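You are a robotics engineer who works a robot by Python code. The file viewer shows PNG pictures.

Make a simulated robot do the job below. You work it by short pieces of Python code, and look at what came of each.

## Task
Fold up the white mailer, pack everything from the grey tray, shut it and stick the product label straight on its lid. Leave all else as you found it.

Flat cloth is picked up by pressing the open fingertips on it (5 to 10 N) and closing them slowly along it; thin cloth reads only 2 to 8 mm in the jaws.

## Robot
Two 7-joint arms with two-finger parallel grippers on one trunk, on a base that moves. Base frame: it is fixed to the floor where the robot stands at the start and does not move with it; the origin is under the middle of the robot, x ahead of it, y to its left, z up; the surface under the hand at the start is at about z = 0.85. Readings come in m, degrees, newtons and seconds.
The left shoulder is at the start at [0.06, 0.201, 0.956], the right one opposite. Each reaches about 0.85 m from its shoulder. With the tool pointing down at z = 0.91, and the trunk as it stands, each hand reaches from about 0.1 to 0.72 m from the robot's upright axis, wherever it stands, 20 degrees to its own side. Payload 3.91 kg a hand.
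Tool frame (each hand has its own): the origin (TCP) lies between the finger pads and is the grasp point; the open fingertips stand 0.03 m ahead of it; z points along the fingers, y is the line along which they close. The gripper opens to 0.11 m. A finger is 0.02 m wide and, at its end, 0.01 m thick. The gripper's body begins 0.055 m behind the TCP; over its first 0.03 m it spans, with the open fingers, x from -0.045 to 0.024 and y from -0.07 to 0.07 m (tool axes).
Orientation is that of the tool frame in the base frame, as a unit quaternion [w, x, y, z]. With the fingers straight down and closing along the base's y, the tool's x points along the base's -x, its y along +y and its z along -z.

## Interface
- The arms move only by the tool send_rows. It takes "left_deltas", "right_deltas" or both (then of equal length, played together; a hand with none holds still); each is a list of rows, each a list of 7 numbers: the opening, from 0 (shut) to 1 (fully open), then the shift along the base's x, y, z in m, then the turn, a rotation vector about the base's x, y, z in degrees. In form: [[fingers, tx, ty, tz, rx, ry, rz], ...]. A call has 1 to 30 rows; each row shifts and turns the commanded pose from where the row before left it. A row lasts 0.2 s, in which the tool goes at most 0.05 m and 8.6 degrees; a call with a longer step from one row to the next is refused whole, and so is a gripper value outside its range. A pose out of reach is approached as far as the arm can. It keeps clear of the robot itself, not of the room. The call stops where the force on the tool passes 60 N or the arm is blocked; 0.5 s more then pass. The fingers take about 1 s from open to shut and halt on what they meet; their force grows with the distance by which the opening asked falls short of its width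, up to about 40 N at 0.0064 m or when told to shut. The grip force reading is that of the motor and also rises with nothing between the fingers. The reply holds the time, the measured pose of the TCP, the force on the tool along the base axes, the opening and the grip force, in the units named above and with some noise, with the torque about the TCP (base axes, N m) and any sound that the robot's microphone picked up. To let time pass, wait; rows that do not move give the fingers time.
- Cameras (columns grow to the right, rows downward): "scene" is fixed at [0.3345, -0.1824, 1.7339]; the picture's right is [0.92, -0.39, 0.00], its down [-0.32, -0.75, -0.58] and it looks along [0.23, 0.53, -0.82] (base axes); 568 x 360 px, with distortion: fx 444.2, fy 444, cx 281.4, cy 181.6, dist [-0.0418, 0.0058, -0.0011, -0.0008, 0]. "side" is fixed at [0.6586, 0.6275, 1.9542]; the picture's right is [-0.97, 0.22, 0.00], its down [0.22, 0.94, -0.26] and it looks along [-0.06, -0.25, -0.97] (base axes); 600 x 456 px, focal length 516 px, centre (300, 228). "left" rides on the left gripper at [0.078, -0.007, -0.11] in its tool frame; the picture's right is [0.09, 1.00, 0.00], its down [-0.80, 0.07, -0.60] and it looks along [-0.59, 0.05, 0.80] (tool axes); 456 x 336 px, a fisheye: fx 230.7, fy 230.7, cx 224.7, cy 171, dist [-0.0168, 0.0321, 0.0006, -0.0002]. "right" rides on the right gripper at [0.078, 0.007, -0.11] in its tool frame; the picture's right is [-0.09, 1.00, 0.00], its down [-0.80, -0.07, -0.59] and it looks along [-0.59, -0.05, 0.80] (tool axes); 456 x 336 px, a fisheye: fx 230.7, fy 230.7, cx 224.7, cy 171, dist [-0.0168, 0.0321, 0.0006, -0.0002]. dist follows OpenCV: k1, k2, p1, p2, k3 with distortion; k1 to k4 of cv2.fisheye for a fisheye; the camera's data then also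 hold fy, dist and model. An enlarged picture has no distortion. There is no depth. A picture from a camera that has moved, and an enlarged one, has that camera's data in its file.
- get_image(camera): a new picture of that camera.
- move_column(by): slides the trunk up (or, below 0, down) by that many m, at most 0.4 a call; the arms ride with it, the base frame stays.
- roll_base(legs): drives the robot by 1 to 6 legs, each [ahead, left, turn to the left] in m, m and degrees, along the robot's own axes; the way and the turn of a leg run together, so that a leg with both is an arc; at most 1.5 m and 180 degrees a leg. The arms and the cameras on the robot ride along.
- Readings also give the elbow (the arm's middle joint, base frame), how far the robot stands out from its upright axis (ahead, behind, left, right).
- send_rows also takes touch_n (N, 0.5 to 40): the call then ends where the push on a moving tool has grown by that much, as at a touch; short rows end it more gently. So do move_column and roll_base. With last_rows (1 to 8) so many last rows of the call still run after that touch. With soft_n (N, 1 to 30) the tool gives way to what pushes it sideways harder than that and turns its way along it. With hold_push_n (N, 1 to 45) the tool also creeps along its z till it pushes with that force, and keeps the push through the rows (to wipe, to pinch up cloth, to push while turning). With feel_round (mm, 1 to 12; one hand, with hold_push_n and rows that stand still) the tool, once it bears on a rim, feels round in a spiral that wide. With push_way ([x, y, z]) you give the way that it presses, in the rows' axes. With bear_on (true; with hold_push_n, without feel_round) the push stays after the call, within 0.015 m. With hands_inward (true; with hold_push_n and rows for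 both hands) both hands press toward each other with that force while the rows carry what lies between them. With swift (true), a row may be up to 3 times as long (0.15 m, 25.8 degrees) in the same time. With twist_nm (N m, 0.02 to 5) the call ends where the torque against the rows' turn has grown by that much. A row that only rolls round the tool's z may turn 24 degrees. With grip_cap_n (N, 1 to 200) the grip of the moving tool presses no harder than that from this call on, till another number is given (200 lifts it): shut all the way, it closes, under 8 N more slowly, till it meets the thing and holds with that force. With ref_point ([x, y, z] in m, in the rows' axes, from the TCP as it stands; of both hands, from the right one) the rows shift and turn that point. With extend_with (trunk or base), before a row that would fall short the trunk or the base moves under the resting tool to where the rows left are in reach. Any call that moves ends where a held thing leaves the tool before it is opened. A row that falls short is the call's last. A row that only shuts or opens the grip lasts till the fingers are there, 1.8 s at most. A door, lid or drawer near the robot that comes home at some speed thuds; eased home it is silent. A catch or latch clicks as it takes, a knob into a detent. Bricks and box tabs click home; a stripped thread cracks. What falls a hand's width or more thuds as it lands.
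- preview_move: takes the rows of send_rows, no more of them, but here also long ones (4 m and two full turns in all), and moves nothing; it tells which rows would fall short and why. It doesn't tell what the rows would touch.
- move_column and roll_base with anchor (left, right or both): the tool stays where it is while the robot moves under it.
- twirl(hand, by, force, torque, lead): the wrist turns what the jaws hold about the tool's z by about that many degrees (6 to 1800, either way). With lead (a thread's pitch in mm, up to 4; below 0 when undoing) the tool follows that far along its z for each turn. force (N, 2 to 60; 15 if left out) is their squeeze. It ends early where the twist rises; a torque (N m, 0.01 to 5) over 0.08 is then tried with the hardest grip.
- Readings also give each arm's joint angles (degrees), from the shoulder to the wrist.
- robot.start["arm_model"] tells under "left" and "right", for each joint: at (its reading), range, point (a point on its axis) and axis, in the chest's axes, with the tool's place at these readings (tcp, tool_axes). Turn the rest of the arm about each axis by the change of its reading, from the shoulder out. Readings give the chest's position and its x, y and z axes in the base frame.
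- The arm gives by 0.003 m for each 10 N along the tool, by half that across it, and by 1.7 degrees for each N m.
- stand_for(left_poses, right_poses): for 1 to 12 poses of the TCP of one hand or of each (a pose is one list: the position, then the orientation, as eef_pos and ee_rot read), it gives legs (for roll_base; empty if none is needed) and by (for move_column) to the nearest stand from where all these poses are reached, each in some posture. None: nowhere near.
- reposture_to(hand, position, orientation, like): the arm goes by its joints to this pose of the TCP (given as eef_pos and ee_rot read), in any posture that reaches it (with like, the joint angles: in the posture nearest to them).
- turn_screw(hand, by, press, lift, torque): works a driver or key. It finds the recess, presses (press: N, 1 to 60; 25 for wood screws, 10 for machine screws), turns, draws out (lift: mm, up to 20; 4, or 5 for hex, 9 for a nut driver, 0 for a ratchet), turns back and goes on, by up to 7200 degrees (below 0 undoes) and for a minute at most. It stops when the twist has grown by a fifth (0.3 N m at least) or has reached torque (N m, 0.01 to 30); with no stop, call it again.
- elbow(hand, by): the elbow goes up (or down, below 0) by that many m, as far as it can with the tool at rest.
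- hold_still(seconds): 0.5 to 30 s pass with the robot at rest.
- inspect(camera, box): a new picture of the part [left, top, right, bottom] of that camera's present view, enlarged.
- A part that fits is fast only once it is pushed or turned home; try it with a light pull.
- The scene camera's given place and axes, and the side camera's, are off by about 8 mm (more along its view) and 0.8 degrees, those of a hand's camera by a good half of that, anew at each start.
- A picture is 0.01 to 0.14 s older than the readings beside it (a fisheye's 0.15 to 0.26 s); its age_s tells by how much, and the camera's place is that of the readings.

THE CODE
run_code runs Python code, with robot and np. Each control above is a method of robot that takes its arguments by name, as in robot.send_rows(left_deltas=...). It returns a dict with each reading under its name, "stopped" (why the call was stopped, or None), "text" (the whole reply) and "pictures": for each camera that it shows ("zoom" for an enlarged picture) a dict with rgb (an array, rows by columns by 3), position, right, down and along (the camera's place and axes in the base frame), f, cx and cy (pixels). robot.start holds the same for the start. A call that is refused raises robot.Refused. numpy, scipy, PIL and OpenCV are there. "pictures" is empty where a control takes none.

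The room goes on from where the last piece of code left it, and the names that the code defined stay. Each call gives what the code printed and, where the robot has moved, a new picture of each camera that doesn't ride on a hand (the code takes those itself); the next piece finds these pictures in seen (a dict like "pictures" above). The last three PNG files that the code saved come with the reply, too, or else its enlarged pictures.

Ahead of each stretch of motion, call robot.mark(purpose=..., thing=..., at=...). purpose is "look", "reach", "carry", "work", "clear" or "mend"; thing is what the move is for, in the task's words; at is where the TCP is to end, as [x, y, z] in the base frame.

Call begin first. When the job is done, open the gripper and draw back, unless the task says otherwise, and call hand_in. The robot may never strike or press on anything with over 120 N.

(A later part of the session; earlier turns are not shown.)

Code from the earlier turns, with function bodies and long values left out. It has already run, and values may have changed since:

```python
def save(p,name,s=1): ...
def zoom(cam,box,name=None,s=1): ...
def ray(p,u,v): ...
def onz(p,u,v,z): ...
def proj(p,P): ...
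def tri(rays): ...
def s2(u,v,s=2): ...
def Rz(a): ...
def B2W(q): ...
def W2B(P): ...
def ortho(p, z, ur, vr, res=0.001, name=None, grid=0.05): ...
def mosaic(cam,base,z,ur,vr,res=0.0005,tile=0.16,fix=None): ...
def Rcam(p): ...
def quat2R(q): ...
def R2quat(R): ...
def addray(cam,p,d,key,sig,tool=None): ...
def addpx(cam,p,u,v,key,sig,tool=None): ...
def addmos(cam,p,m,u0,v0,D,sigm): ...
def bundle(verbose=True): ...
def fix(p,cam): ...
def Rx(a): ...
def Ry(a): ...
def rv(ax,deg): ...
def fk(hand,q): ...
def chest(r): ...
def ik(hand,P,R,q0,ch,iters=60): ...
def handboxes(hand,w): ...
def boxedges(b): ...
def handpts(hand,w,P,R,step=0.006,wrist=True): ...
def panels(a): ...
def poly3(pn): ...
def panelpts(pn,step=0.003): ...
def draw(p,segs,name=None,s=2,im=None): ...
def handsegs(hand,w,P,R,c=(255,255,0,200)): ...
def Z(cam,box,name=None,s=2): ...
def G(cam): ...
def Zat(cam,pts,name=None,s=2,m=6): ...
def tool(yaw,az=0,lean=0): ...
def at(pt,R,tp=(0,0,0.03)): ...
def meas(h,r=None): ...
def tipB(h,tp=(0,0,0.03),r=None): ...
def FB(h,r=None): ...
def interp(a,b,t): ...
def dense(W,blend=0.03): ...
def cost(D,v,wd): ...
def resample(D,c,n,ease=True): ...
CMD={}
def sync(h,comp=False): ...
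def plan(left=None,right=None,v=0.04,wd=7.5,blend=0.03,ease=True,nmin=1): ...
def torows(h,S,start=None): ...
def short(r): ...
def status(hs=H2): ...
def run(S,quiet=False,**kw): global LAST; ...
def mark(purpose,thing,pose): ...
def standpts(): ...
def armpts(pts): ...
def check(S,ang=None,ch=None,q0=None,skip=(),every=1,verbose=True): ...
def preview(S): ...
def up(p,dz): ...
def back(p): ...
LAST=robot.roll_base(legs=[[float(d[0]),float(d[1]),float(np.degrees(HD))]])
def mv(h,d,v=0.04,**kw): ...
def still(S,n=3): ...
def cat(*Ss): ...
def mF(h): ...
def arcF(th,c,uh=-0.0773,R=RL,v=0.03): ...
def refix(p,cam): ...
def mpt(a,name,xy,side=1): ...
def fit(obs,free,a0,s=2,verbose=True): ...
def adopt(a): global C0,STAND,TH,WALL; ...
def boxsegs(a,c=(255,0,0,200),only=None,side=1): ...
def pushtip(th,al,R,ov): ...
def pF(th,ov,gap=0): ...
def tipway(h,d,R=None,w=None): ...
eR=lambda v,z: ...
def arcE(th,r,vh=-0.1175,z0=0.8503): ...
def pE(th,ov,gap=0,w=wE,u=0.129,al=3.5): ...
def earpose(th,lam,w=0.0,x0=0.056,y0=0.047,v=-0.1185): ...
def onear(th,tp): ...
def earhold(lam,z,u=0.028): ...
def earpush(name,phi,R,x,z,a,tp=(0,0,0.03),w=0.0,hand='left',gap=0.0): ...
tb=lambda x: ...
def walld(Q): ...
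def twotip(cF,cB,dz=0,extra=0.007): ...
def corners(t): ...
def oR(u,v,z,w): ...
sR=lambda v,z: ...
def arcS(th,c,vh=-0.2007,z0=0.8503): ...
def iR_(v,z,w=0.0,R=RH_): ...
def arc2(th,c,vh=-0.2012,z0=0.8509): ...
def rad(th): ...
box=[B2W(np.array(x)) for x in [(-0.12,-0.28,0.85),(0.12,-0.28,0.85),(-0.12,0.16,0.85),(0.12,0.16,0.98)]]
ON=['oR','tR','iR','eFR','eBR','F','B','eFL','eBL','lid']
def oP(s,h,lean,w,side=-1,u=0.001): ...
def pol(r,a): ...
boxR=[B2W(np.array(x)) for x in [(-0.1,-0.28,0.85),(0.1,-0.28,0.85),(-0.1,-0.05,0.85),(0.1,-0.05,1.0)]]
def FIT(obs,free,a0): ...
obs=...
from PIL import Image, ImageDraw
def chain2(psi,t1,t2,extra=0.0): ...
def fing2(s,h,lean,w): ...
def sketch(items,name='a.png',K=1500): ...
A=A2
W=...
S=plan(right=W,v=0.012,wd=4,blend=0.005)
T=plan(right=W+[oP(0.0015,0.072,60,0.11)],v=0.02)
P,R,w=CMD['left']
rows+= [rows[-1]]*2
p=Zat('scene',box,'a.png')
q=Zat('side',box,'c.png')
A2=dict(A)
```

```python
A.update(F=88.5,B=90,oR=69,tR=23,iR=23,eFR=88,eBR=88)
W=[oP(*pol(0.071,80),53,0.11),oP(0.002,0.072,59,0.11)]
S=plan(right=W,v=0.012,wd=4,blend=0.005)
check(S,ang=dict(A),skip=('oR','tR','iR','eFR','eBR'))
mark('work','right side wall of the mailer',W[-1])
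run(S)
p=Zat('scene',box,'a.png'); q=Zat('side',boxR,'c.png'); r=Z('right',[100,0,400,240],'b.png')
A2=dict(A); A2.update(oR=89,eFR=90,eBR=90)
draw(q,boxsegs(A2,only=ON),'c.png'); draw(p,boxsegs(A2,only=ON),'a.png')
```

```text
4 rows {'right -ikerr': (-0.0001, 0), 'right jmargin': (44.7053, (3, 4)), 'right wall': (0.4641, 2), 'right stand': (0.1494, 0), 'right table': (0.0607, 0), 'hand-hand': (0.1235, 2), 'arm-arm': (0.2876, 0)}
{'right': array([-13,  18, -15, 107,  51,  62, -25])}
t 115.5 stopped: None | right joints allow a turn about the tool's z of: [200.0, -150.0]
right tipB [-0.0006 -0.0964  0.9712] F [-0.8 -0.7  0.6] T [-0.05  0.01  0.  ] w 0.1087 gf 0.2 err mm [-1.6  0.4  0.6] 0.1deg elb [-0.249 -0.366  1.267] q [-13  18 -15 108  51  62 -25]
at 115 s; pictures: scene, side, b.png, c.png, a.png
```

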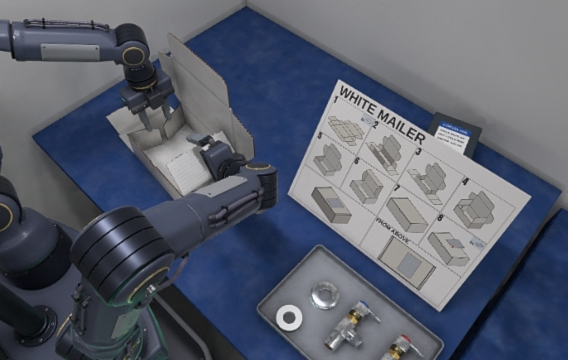

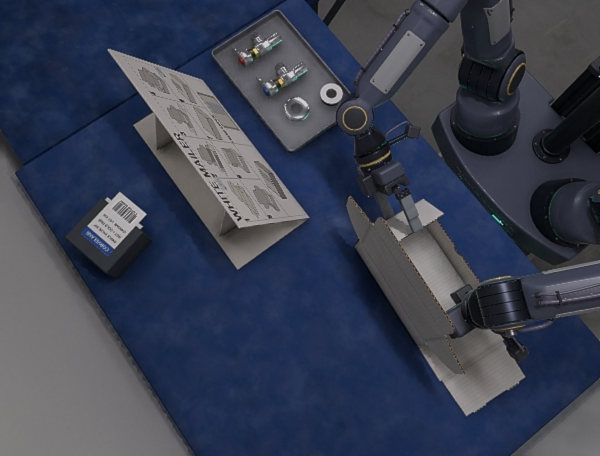

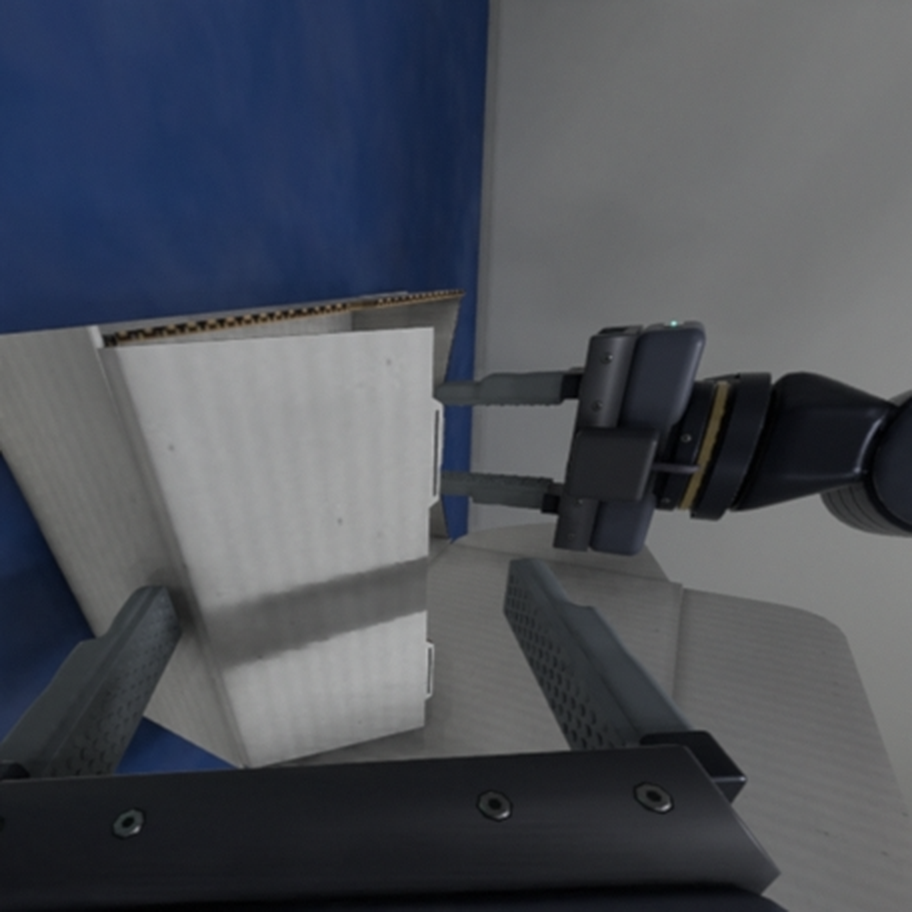

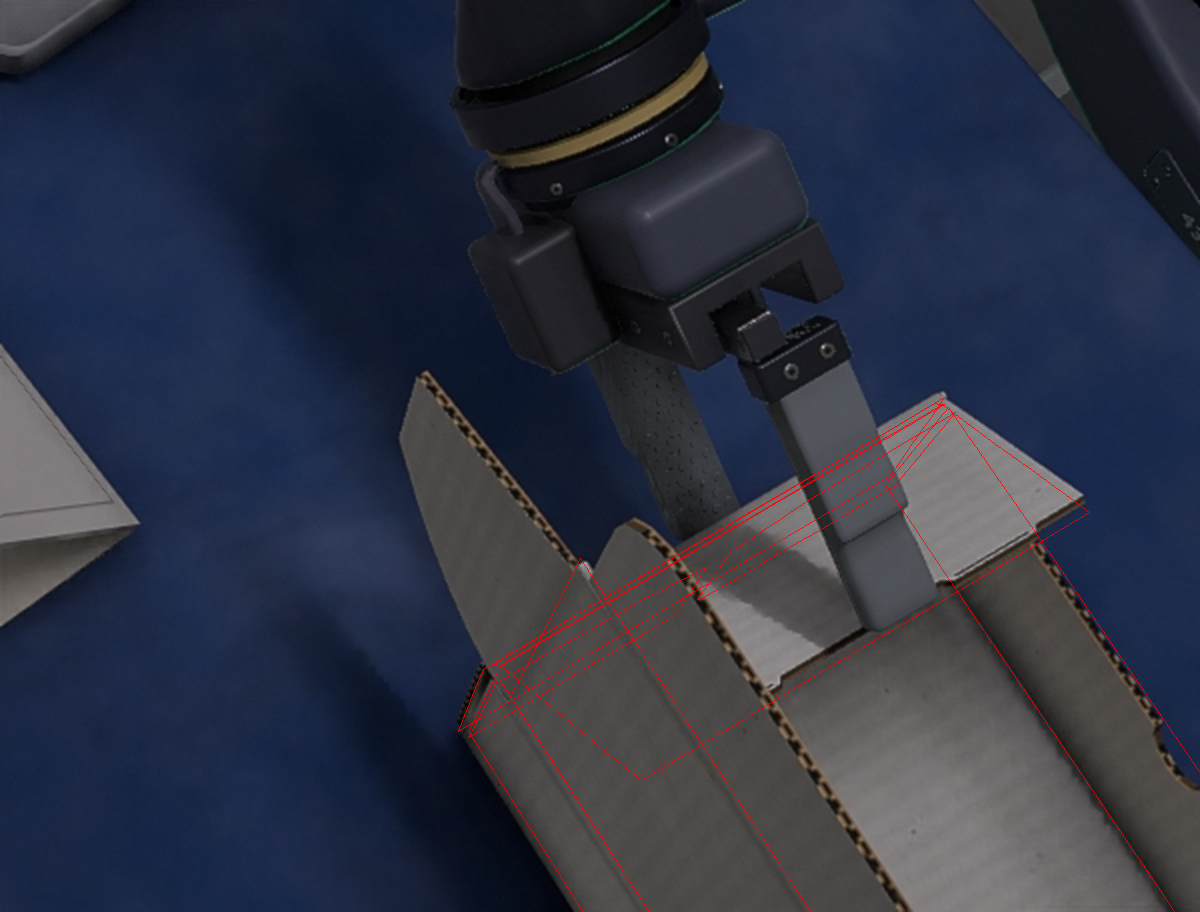

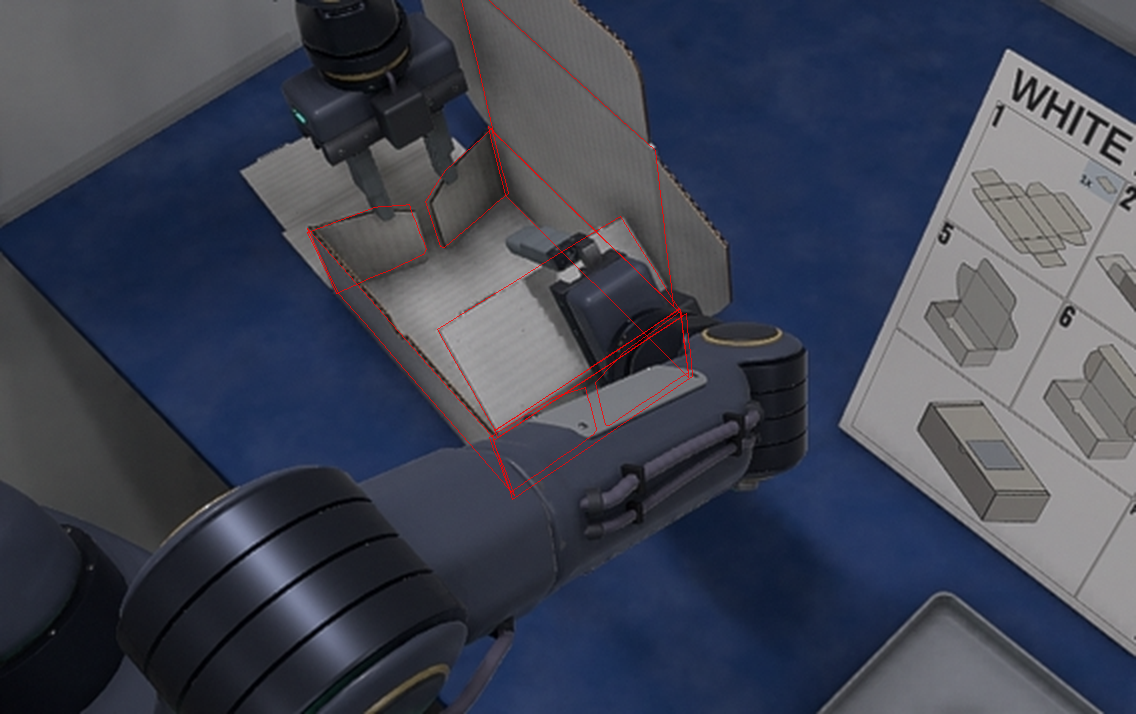

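```python
A.update(oR=88.5,eFR=90,eBR=90,iR=21)
def roll(th,lean,d=0.052,sO=0.0015,side=-1,ret=False):
    e=lambda a:np.array([np.cos(np.radians(a)),np.sin(np.radians(a))])
    H2=np.array([0,0.078])+0.0066*e(90+(th-90)/2)
    I=H2+d*e(th)+0.0015*e(th-90)
    w=(sO-I[0])/np.cos(np.radians(lean)); hO=I[1]-w*np.sin(np.radians(lean))
    if ret: return sO,hO,lean,w
    return oP(sO,hO,lean,w,side)
sch=[(133,53),(145,45),(160,35),(180,21),(195,13),(210,8),(225,4),(240,2),(255,0.5),(270,0)]
for th,l in sch: print(th,l,np.round(roll(th,l,ret=True),4))
W=[oP(0.002,0.072,59,0.09),oP(0.002,0.071,58,0.07)]+[roll(*x) for x in sch[:5]]
S=plan(right=W,v=0.012,wd=4.5,blend=0.004)
rows=S['right']; print([round(x[2],3) for x in rows])
# fingers lag: ask for the opening one row early
rows=[(a[0],a[1],rows[min(i+1,len(rows)-1)][2]) for i,a in enumerate(rows)]
S={'right':rows}
check(S,ang=dict(A),skip=('oR','tR','iR','eFR','eBR'))
check(plan(right=W+[roll(*x) for x in sch[5:]],v=0.015),ang=dict(A),skip=('oR','tR','iR','eFR','eBR'))
```

```text
133 53 [ 0.0015  0.0724 53.      0.0636]
145 45 [ 0.0015  0.0686 45.      0.0655]
160 35 [ 0.0015  0.065  35.      0.0655]
180 21 [ 0.0015  0.0618 21.      0.0623]
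195 13 [ 0.0015  0.0568 13.      0.0589]
210 8 [0.0015 0.0492 8.     0.0535]
225 4 [0.0015 0.0416 4.     0.0455]
240 2 [0.0015 0.0342 2.     0.0352]
255 0.5 [0.0015 0.0288 0.5    0.023 ]
270 0 [0.0015 0.026  0.     0.0096]
[np.float64(0.1), np.float64(0.08), np.float64(0.066), np.float64(0.064), np.float64(0.065), np.float64(0.065), np.float64(0.065), np.float64(0.065), np.float64(0.064), np.float64(0.063), np.float64(0.062), np.float64(0.06), np.float64(0.059)]
13 rows {'right -ikerr': (-0.0001, 1), 'right jmargin': (43.8813, (1, 4)), 'right wall': (0.4574, 12), 'right stand': (0.1453, 2), 'right table': (0.0559, 12), 'hand-hand': (0.127, 12), 'arm-arm': (0.1471, 12)}
{'right': array([-42,  27, -26,  97,   5,  60,  22])}
13 rows {'right -ikerr': (-0.0001, 1), 'right jmargin': (43.9264, (1, 4)), 'right wall': (0.4525, 10), 'right stand': (0.1456, 2), 'right table': (0.0274, 12), 'hand-hand': (0.1062, 10), 'arm-arm': (0.1157, 10)}
{'right': array([-46,  33, -29,  98,  -4,  60,  29])}
at 115 s; pictures: none, as the robot has not moved
```

```python
W=[oP(0.002,0.072,59,0.098),oP(0.002,0.072,59,0.086),oP(0.002,0.072,58.5,0.075),oP(0.002,0.072,57,0.066)]
rows=W+[roll(th,np.interp(th,[x[0] for x in sch],[x[1] for x in sch])) for th in (133,140,147,154,161,168,175,182,189,196,203)]
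rows=[(a[0],a[1],rows[min(i+1,len(rows)-1)][2]) for i,a in enumerate(rows)]
mark('work','right inner wall of the mailer',rows[-1])
run({'right':rows})
p=Zat('scene',box,'a.png'); q=Zat('side',boxR,'c.png'); r=Z('right',[100,0,400,240],'b.png')
status(('left',))
```

```text
t 119.2 stopped: None | right joints allow a turn about the tool's z of: [190.0, -250.0]
right tipB [-0.0012 -0.096   0.91  ] F [-0.8  0.1  1.6] T [ 0.08 -0.01  0.01] w 0.0571 gf 0.1 err mm [-2.2  0.9  0.9] 0.3deg elb [-0.245 -0.273  1.276] q [-44  28 -27  97   3  60  24]
left tipB [0.0018 0.1033 0.9222] F [-1.3 -3.2 29.1] T [-0.02 -0.15  0.  ] w 0.0444 gf 0.0 err mm [-0.4 -0.9  8.7] 0.3deg elb [-0.279  0.217  1.254] q [ -8  24  10  93 -24  71 -69]
at 119 s; pictures: scene, side, a.png, c.png, b.png
```

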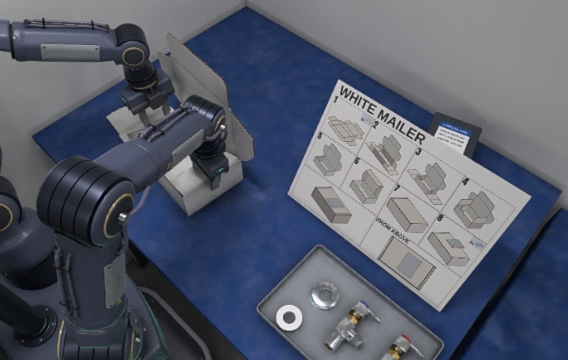

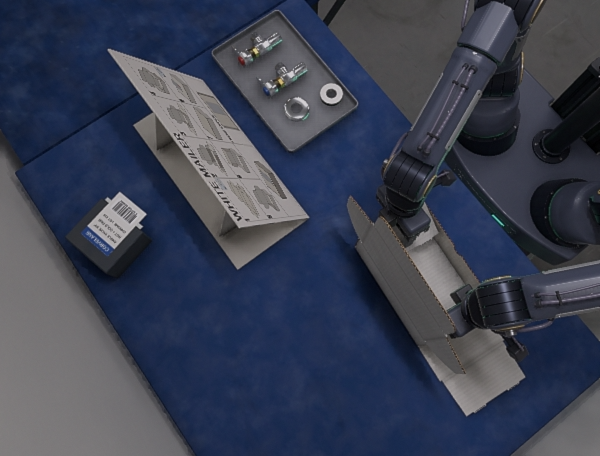

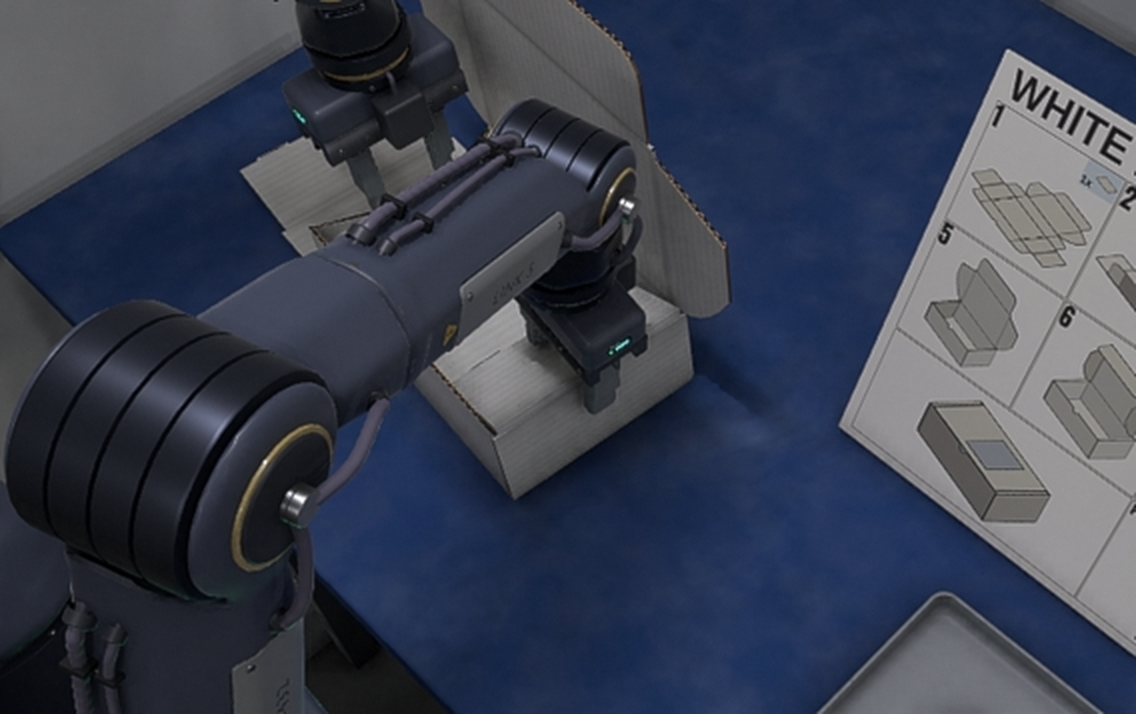

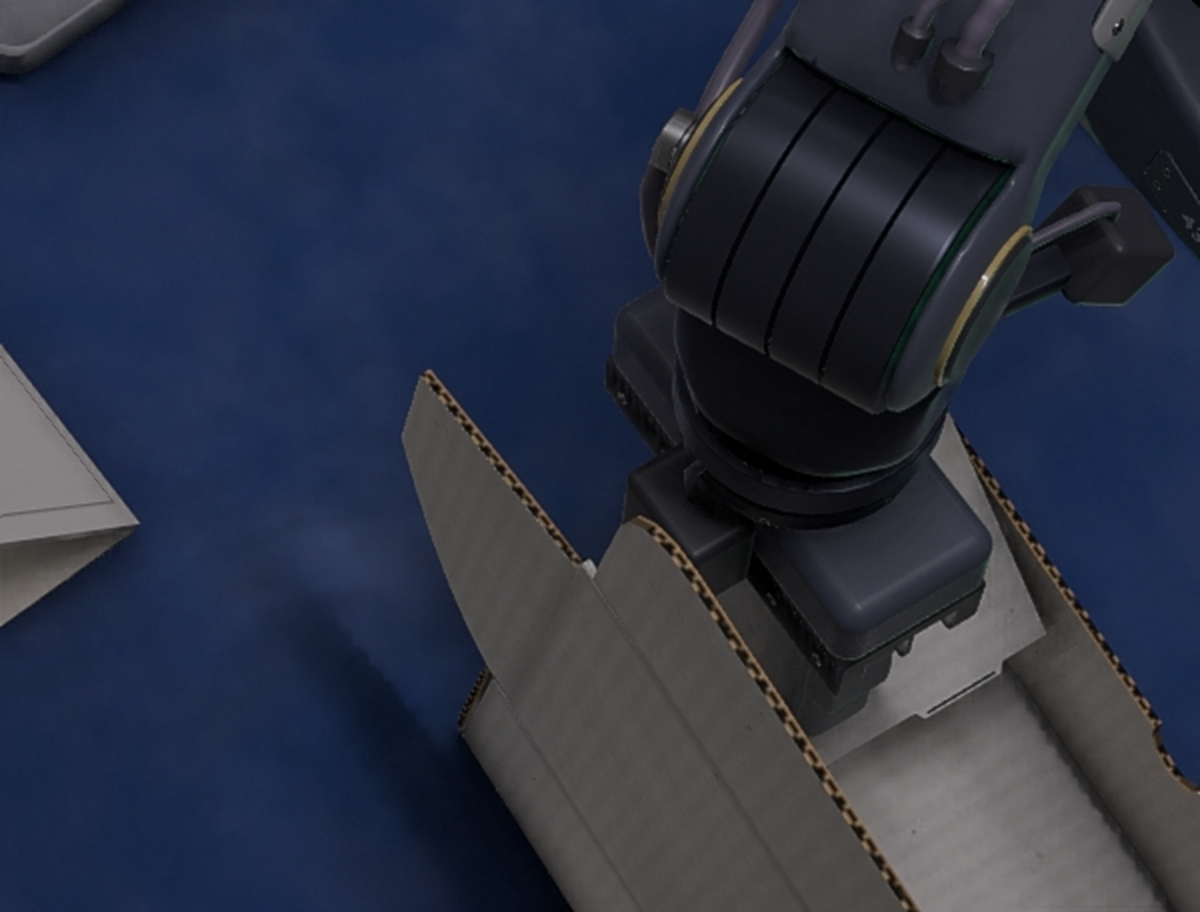

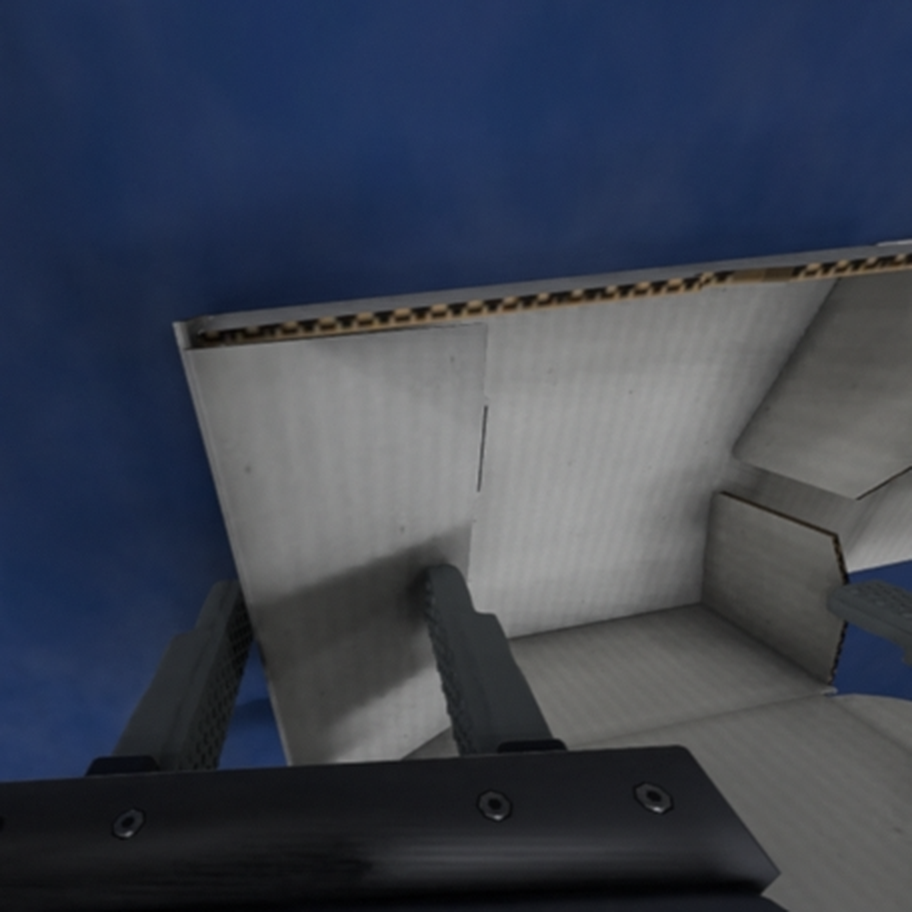

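```python
rows=[roll(th,np.interp(th,[x[0] for x in sch],[x[1] for x in sch])) for th in (210,217,224,231,238,244,250,255,260,265,270)]
rows=[(a[0],a[1],rows[min(i+1,len(rows)-1)][2]) for i,a in enumerate(rows)]
rows+= [(rows[-1][0],rows[-1][1],0.006)]*2
mark('work','right inner wall of the mailer',rows[-1])
run({'right':rows})
print(LAST['text'][-600:])
p=Zat('scene',box,'a.png'); q=Zat('side',boxR,'c.png'); r=G('left'); save(r['rgb'],'b.png')
status(('left',))
```

```text
t 122.1 stopped: None | right joints allow a turn about the tool's z of: [200.0, -230.0]
right tipB [-0.0004 -0.1183  0.8808] F [ 0.2  0.3 11.1] T [-0.09  0.01  0.03] w 0.0086 gf 18.0 err mm [-1.5  1.5  3.4] 0.3deg elb [-0.236 -0.248  1.27 ] q [-47  32 -30  98  -4  60  29]
002]
right_contact_force: [0.1, 0.3, 11.1]
right_mean force: [-0.3, 0.57, 10.64]
right_wrist_torque: [-0.09, -0.02, 0.03]
right_gripper_width: 0.0086
right_finger_force: 18.0
right_joint angles: [-47.0, 32.0, -29.9, 98.1, -3.9, 60.2, 28.6]
right_elbow: [0.2276, 0.2027, 1.27]
right joints allow a turn about the tool's z of: [200.0, -230.0]
trunk travel left (down, up): [-0.4, 0.19]
robot x, y, heading: [-0.0151, 0.2884, 23.8]
stands out: [0.518, 0.287, 0.361, 0.299]
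chest position: [-0.0143, 0.2871, 0.9568]
chest axes: [[0.914, 0.4056, 0.0003], [-0.4056, 0.914, 0.0003], [-0.0001, -0.0004, 1.0]]
left tipB [0.0016 0.1038 0.9224] F [-0.9 -4.6 29.8] T [-0.03 -0.12 -0.02] w 0.0445 gf 0.0 err mm [-0.4 -0.4  8.9] 0.3deg elb [-0.279  0.217  1.254] q [ -8  24  10  93 -24  71 -69]
at 122 s; pictures: scene, side, a.png, c.png, b.png
```

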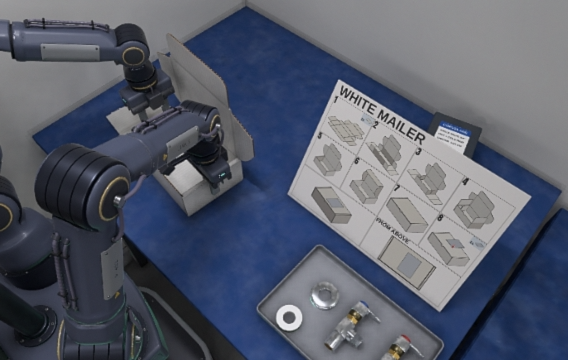

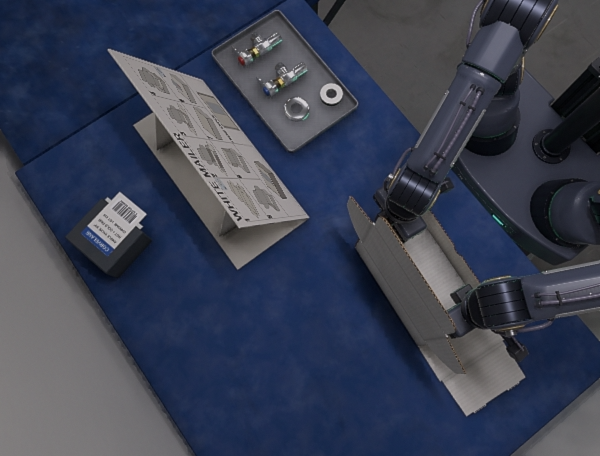

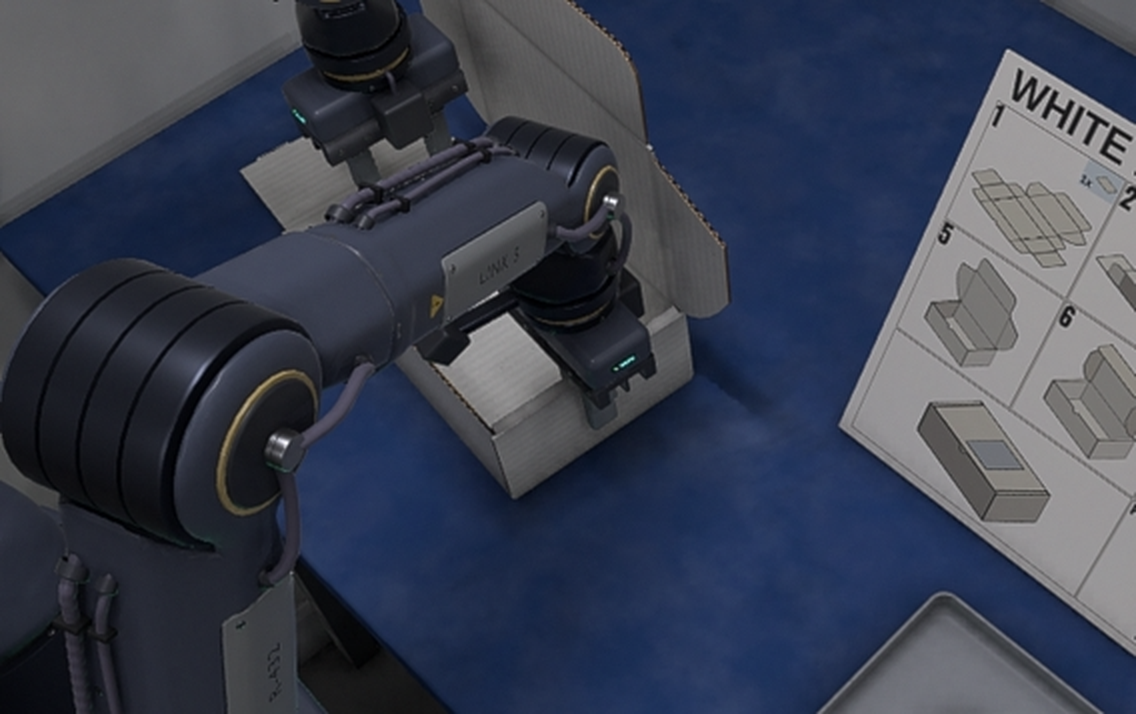

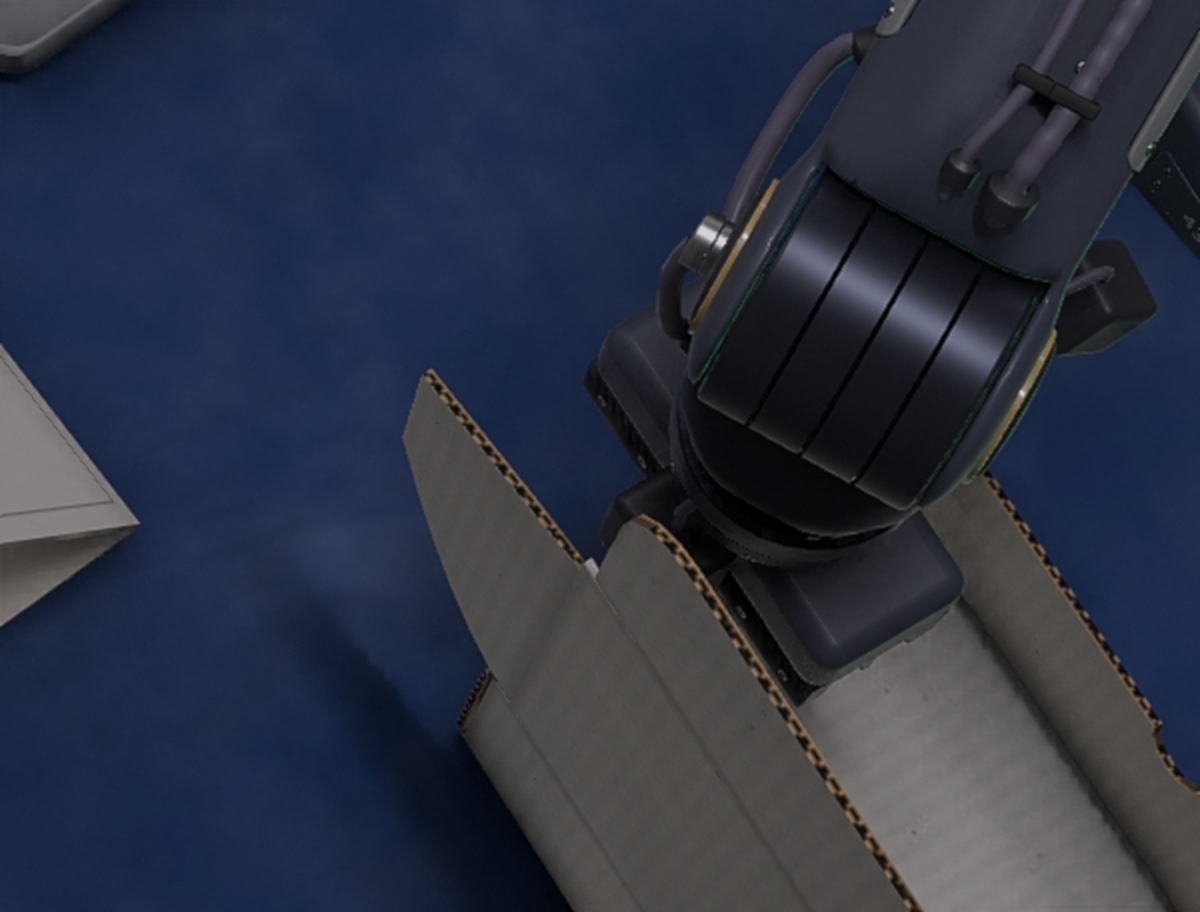

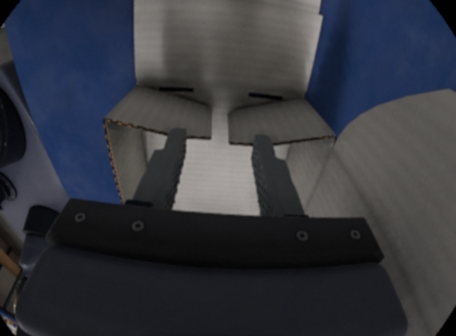

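```python
print(LAST['text'][:900]); print([k for k in LAST.keys()])
r=Z('right',[130,60,380,260],'b.png')
```

```text
t: 122.1
left_eef_pos: [0.3469, 0.6102, 0.9524]
left_ee_rot: [0.013, 0.591, 0.806, 0.0]
left_contact_force: [0.5, -4.7, 29.8]
left_mean force: [0.68, -4.06, 29.44]
left_still pressing with: 30
left_wrist_torque: [0.01, -0.12, -0.02]
left_gripper_width: 0.0445
left_finger_force: 0.0
left_joint angles: [-8.1, 23.7, 10.5, 92.8, -23.6, 70.7, -69.4]
left_elbow: [0.046, 0.633, 1.254]
right_eef_pos: [0.4125, 0.3973, 0.9108]
right_ee_rot: [0.002, -0.152, 0.988, 0.002]
right_contact_force: [0.1, 0.3, 11.1]
right_mean force: [-0.3, 0.57, 10.64]
right_wrist_torque: [-0.09, -0.02, 0.03]
right_gripper_width: 0.0086
right_finger_force: 18.0
right_joint angles: [-47.0, 32.0, -29.9, 98.1, -3.9, 60.2, 28.6]
right_elbow: [0.2276, 0.2027, 1.27]
right joints allow a turn about the tool's z of: [200.0, -230.0]
trunk travel left (down, up): [-0.4, 0.19]
robot x, y, heading: [-0.0151, 0.2884, 23.8]
stands out:
['stopped', 'text', 't', 'left_eef_pos', 'left_ee_rot', 'left_contact_force', 'left_mean force', 'left_still pressing with', 'left_wrist_torque', 'left_gripper_width', 'left_finger_force', 'left_joint angles', 'left_elbow', 'right_eef_pos', 'right_ee_rot', 'right_contact_force', 'right_mean force', 'right_wrist_torque', 'right_gripper_width', 'right_finger_force', 'right_joint angles', 'right_elbow', "right joints allow a turn about the tool's z of", 'trunk travel left (down, up)', 'robot x, y, heading', 'stands out', 'chest position', 'chest axes', 'pictures']
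at 122 s; pictures: b.png
```

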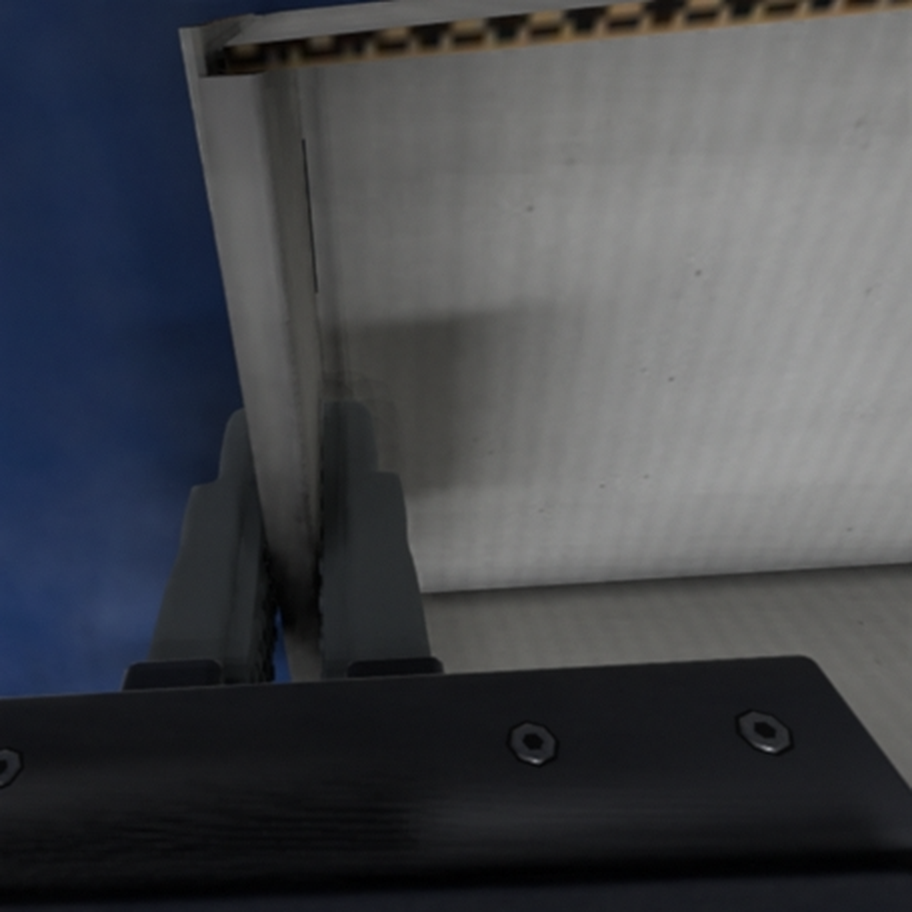

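```python
def snd():
    base={'stopped','text','t','pictures','trunk travel left (down, up)','robot x, y, heading','stands out','chest position','chest axes'}
    return {k:v for k,v in LAST.items() if k not in base and not k.startswith('left') and not k.startswith('right')}
P,R,w=CMD['right']
rows=[(P,R,0.0),(P,R,0.0),(P+np.array([0,0,-0.002]),R,0.0),(P+np.array([0,0,-0.004]),R,0.0),(P+np.array([0,0,-0.005]),R,0.0),(P+np.array([0,0,-0.005]),R,0.0)]
run({'right':rows}); print(snd())
r=Z('right',[130,60,380,260],'b.png')
```

```text
t 128.7 stopped: None | right joints allow a turn about the tool's z of: [200.0, -240.0]
right tipB [-0.0011 -0.1181  0.8821] F [-0.6  1.4 20.3] T [-0.22  0.05  0.  ] w 0.0085 gf 17.2 err mm [-2.3  1.8  9.7] 0.4deg elb [-0.24  -0.249  1.272] q [-47  32 -30  98  -4  60  29]
{}
at 129 s; pictures: scene, side, b.png
```

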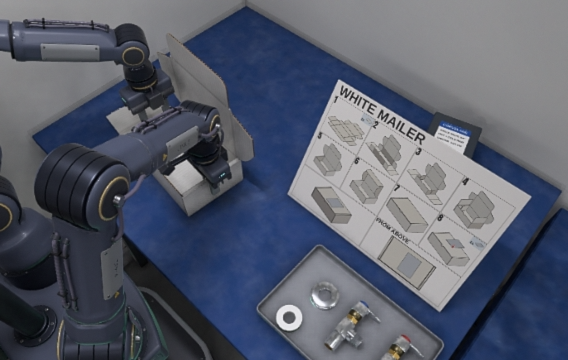

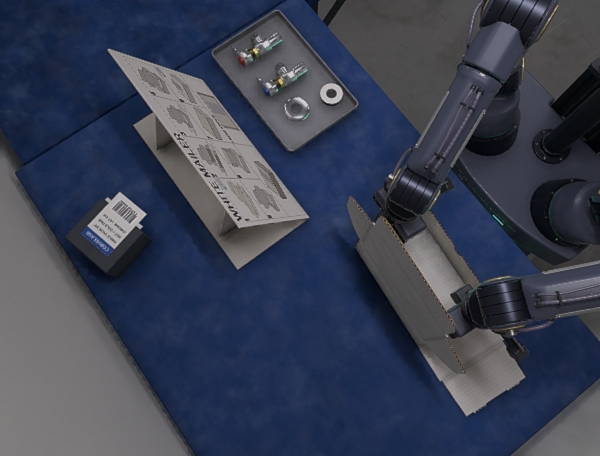

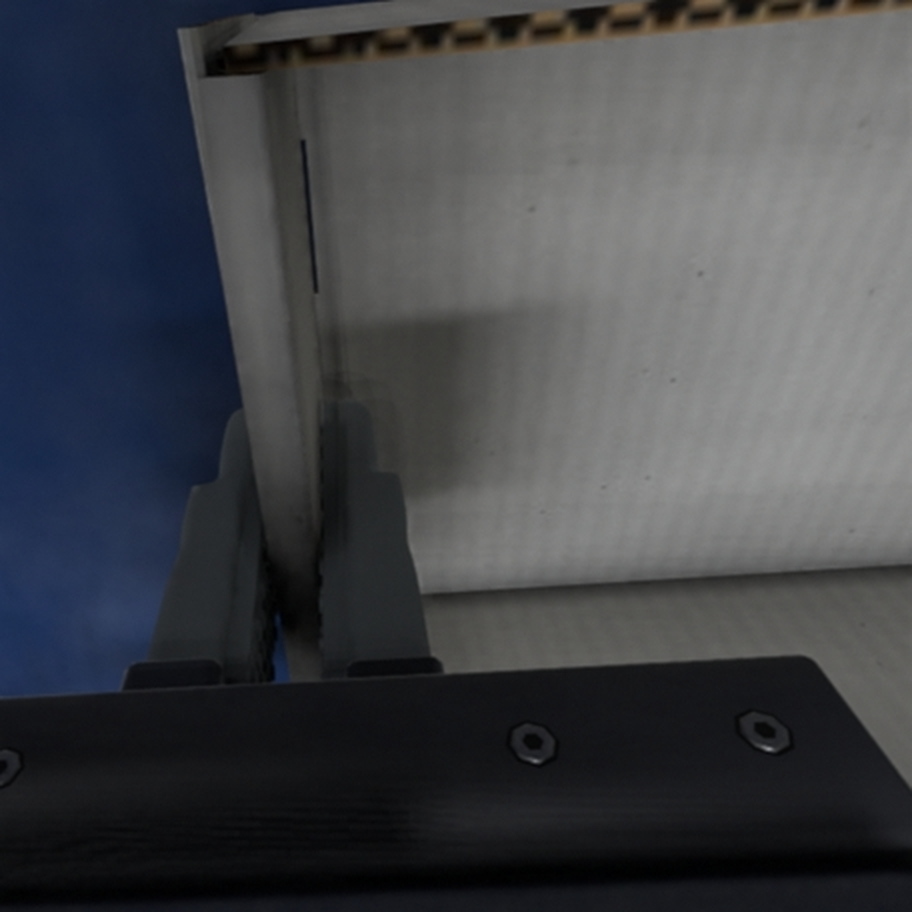

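```python
print(LAST['text'])
r=Z('right',[195,40,255,130],'b.png')
print(robot.start['text'][:3000])
```

```text
t: 128.7
left_eef_pos: [0.3467, 0.6104, 0.9524]
left_ee_rot: [0.013, 0.592, 0.806, 0.0]
left_contact_force: [1.3, -4.1, 29.8]
left_still pressing with: 30
left_wrist_torque: [0.02, -0.07, -0.08]
left_gripper_width: 0.0445
left_finger_force: 0.2
left_joint angles: [-8.1, 23.8, 10.5, 92.8, -23.7, 70.7, -69.4]
left_elbow: [0.0473, 0.6312, 1.2523]
right_eef_pos: [0.4117, 0.3973, 0.9121]
right_ee_rot: [0.003, -0.152, 0.988, 0.001]
right_contact_force: [-1.0, 1.2, 20.3]
right_wrist_torque: [-0.22, -0.02, 0.0]
right_gripper_width: 0.0085
right_finger_force: 17.2
right_joint angles: [-47.0, 32.2, -29.9, 98.1, -4.0, 60.2, 28.7]
right_elbow: [0.2231, 0.2007, 1.2725]
right joints allow a turn about the tool's z of: [200.0, -240.0]
trunk travel left (down, up): [-0.4, 0.19]
robot x, y, heading: [-0.0151, 0.2884, 23.8]
stands out: [0.518, 0.287, 0.361, 0.299]
chest position: [-0.0146, 0.2871, 0.957]
chest axes: [[0.9141, 0.4055, 0.0007], [-0.4055, 0.9141, 0.0001], [-0.0006, -0.0004, 1.0]]
t: 0.0
left_eef_pos: [0.2846, 0.3422, 1.1222]
left_ee_rot: [-0.002, 0.0, 1.0, -0.001]
left_contact_force: [0.7, 0.4, 0.5]
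left_wrist_torque: [0.01, 0.01, -0.02]
left_gripper_width: 0.1098
left_finger_force: 0.0
left_joint angles: [2.6, -13.6, 1.1, 90.8, -20.2, 101.6, -5.8]
left_elbow: [-0.0181, 0.3124, 1.2646]
right_eef_pos: [0.3734, 0.0536, 1.1297]
right_ee_rot: [-0.001, 0.0, 1.0, 0.0]
right_contact_force: [0.3, -0.5, -0.2]
right_wrist_torque: [0.02, -0.03, -0.01]
right_gripper_width: 0.1098
right_finger_force: 0.1
right_joint angles: [-51.9, 30.6, -3.7, 63.5, -11.4, 100.9, 47.7]
right_elbow: [0.1666, -0.175, 1.2745]
trunk travel left (down, up): [-0.4, 0.19]
robot x, y, heading: [0.0004, 0.0028, -0.0]
stands out: [0.426, 0.287, 0.413, 0.298]
chest position: [-0.0001, 0.0017, 0.9562]
chest axes: [[1.0, 0.0, -0.001], [0.0, 1.0, -0.0009], [0.001, 0.0009, 1.0]]
at 129 s; pictures: b.png
```

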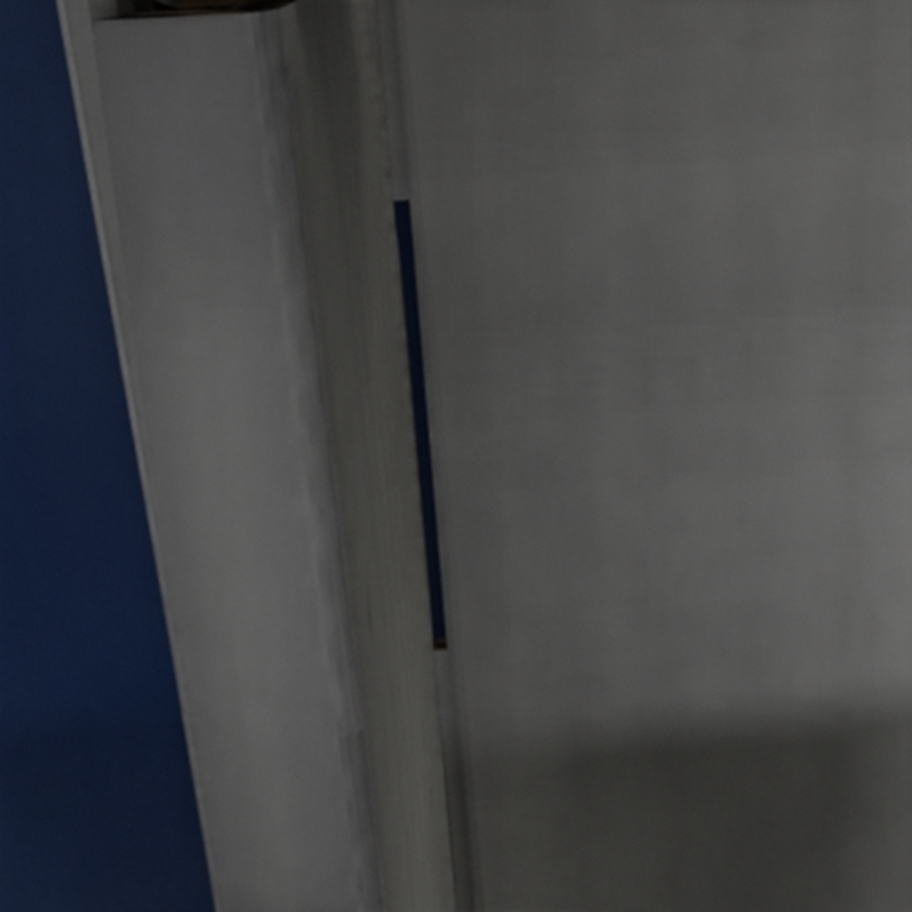

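```python
A.update(oR=90,tR=90,iR=90)
cn=[B2W(np.array(x)) for x in [(-0.095,-0.14,0.92),(-0.05,-0.14,0.92),(-0.095,-0.1,0.94),(-0.05,-0.1,0.94)]]
p=Zat('scene',cn,'a.png')
draw(p,boxsegs(A,only=['oR','tR','iR','F'],side=-1),'c.png')
r2=Z('right',[195,20,255,65],'b.png')
```

```text
at 129 s; pictures: a.png, c.png, b.png
```

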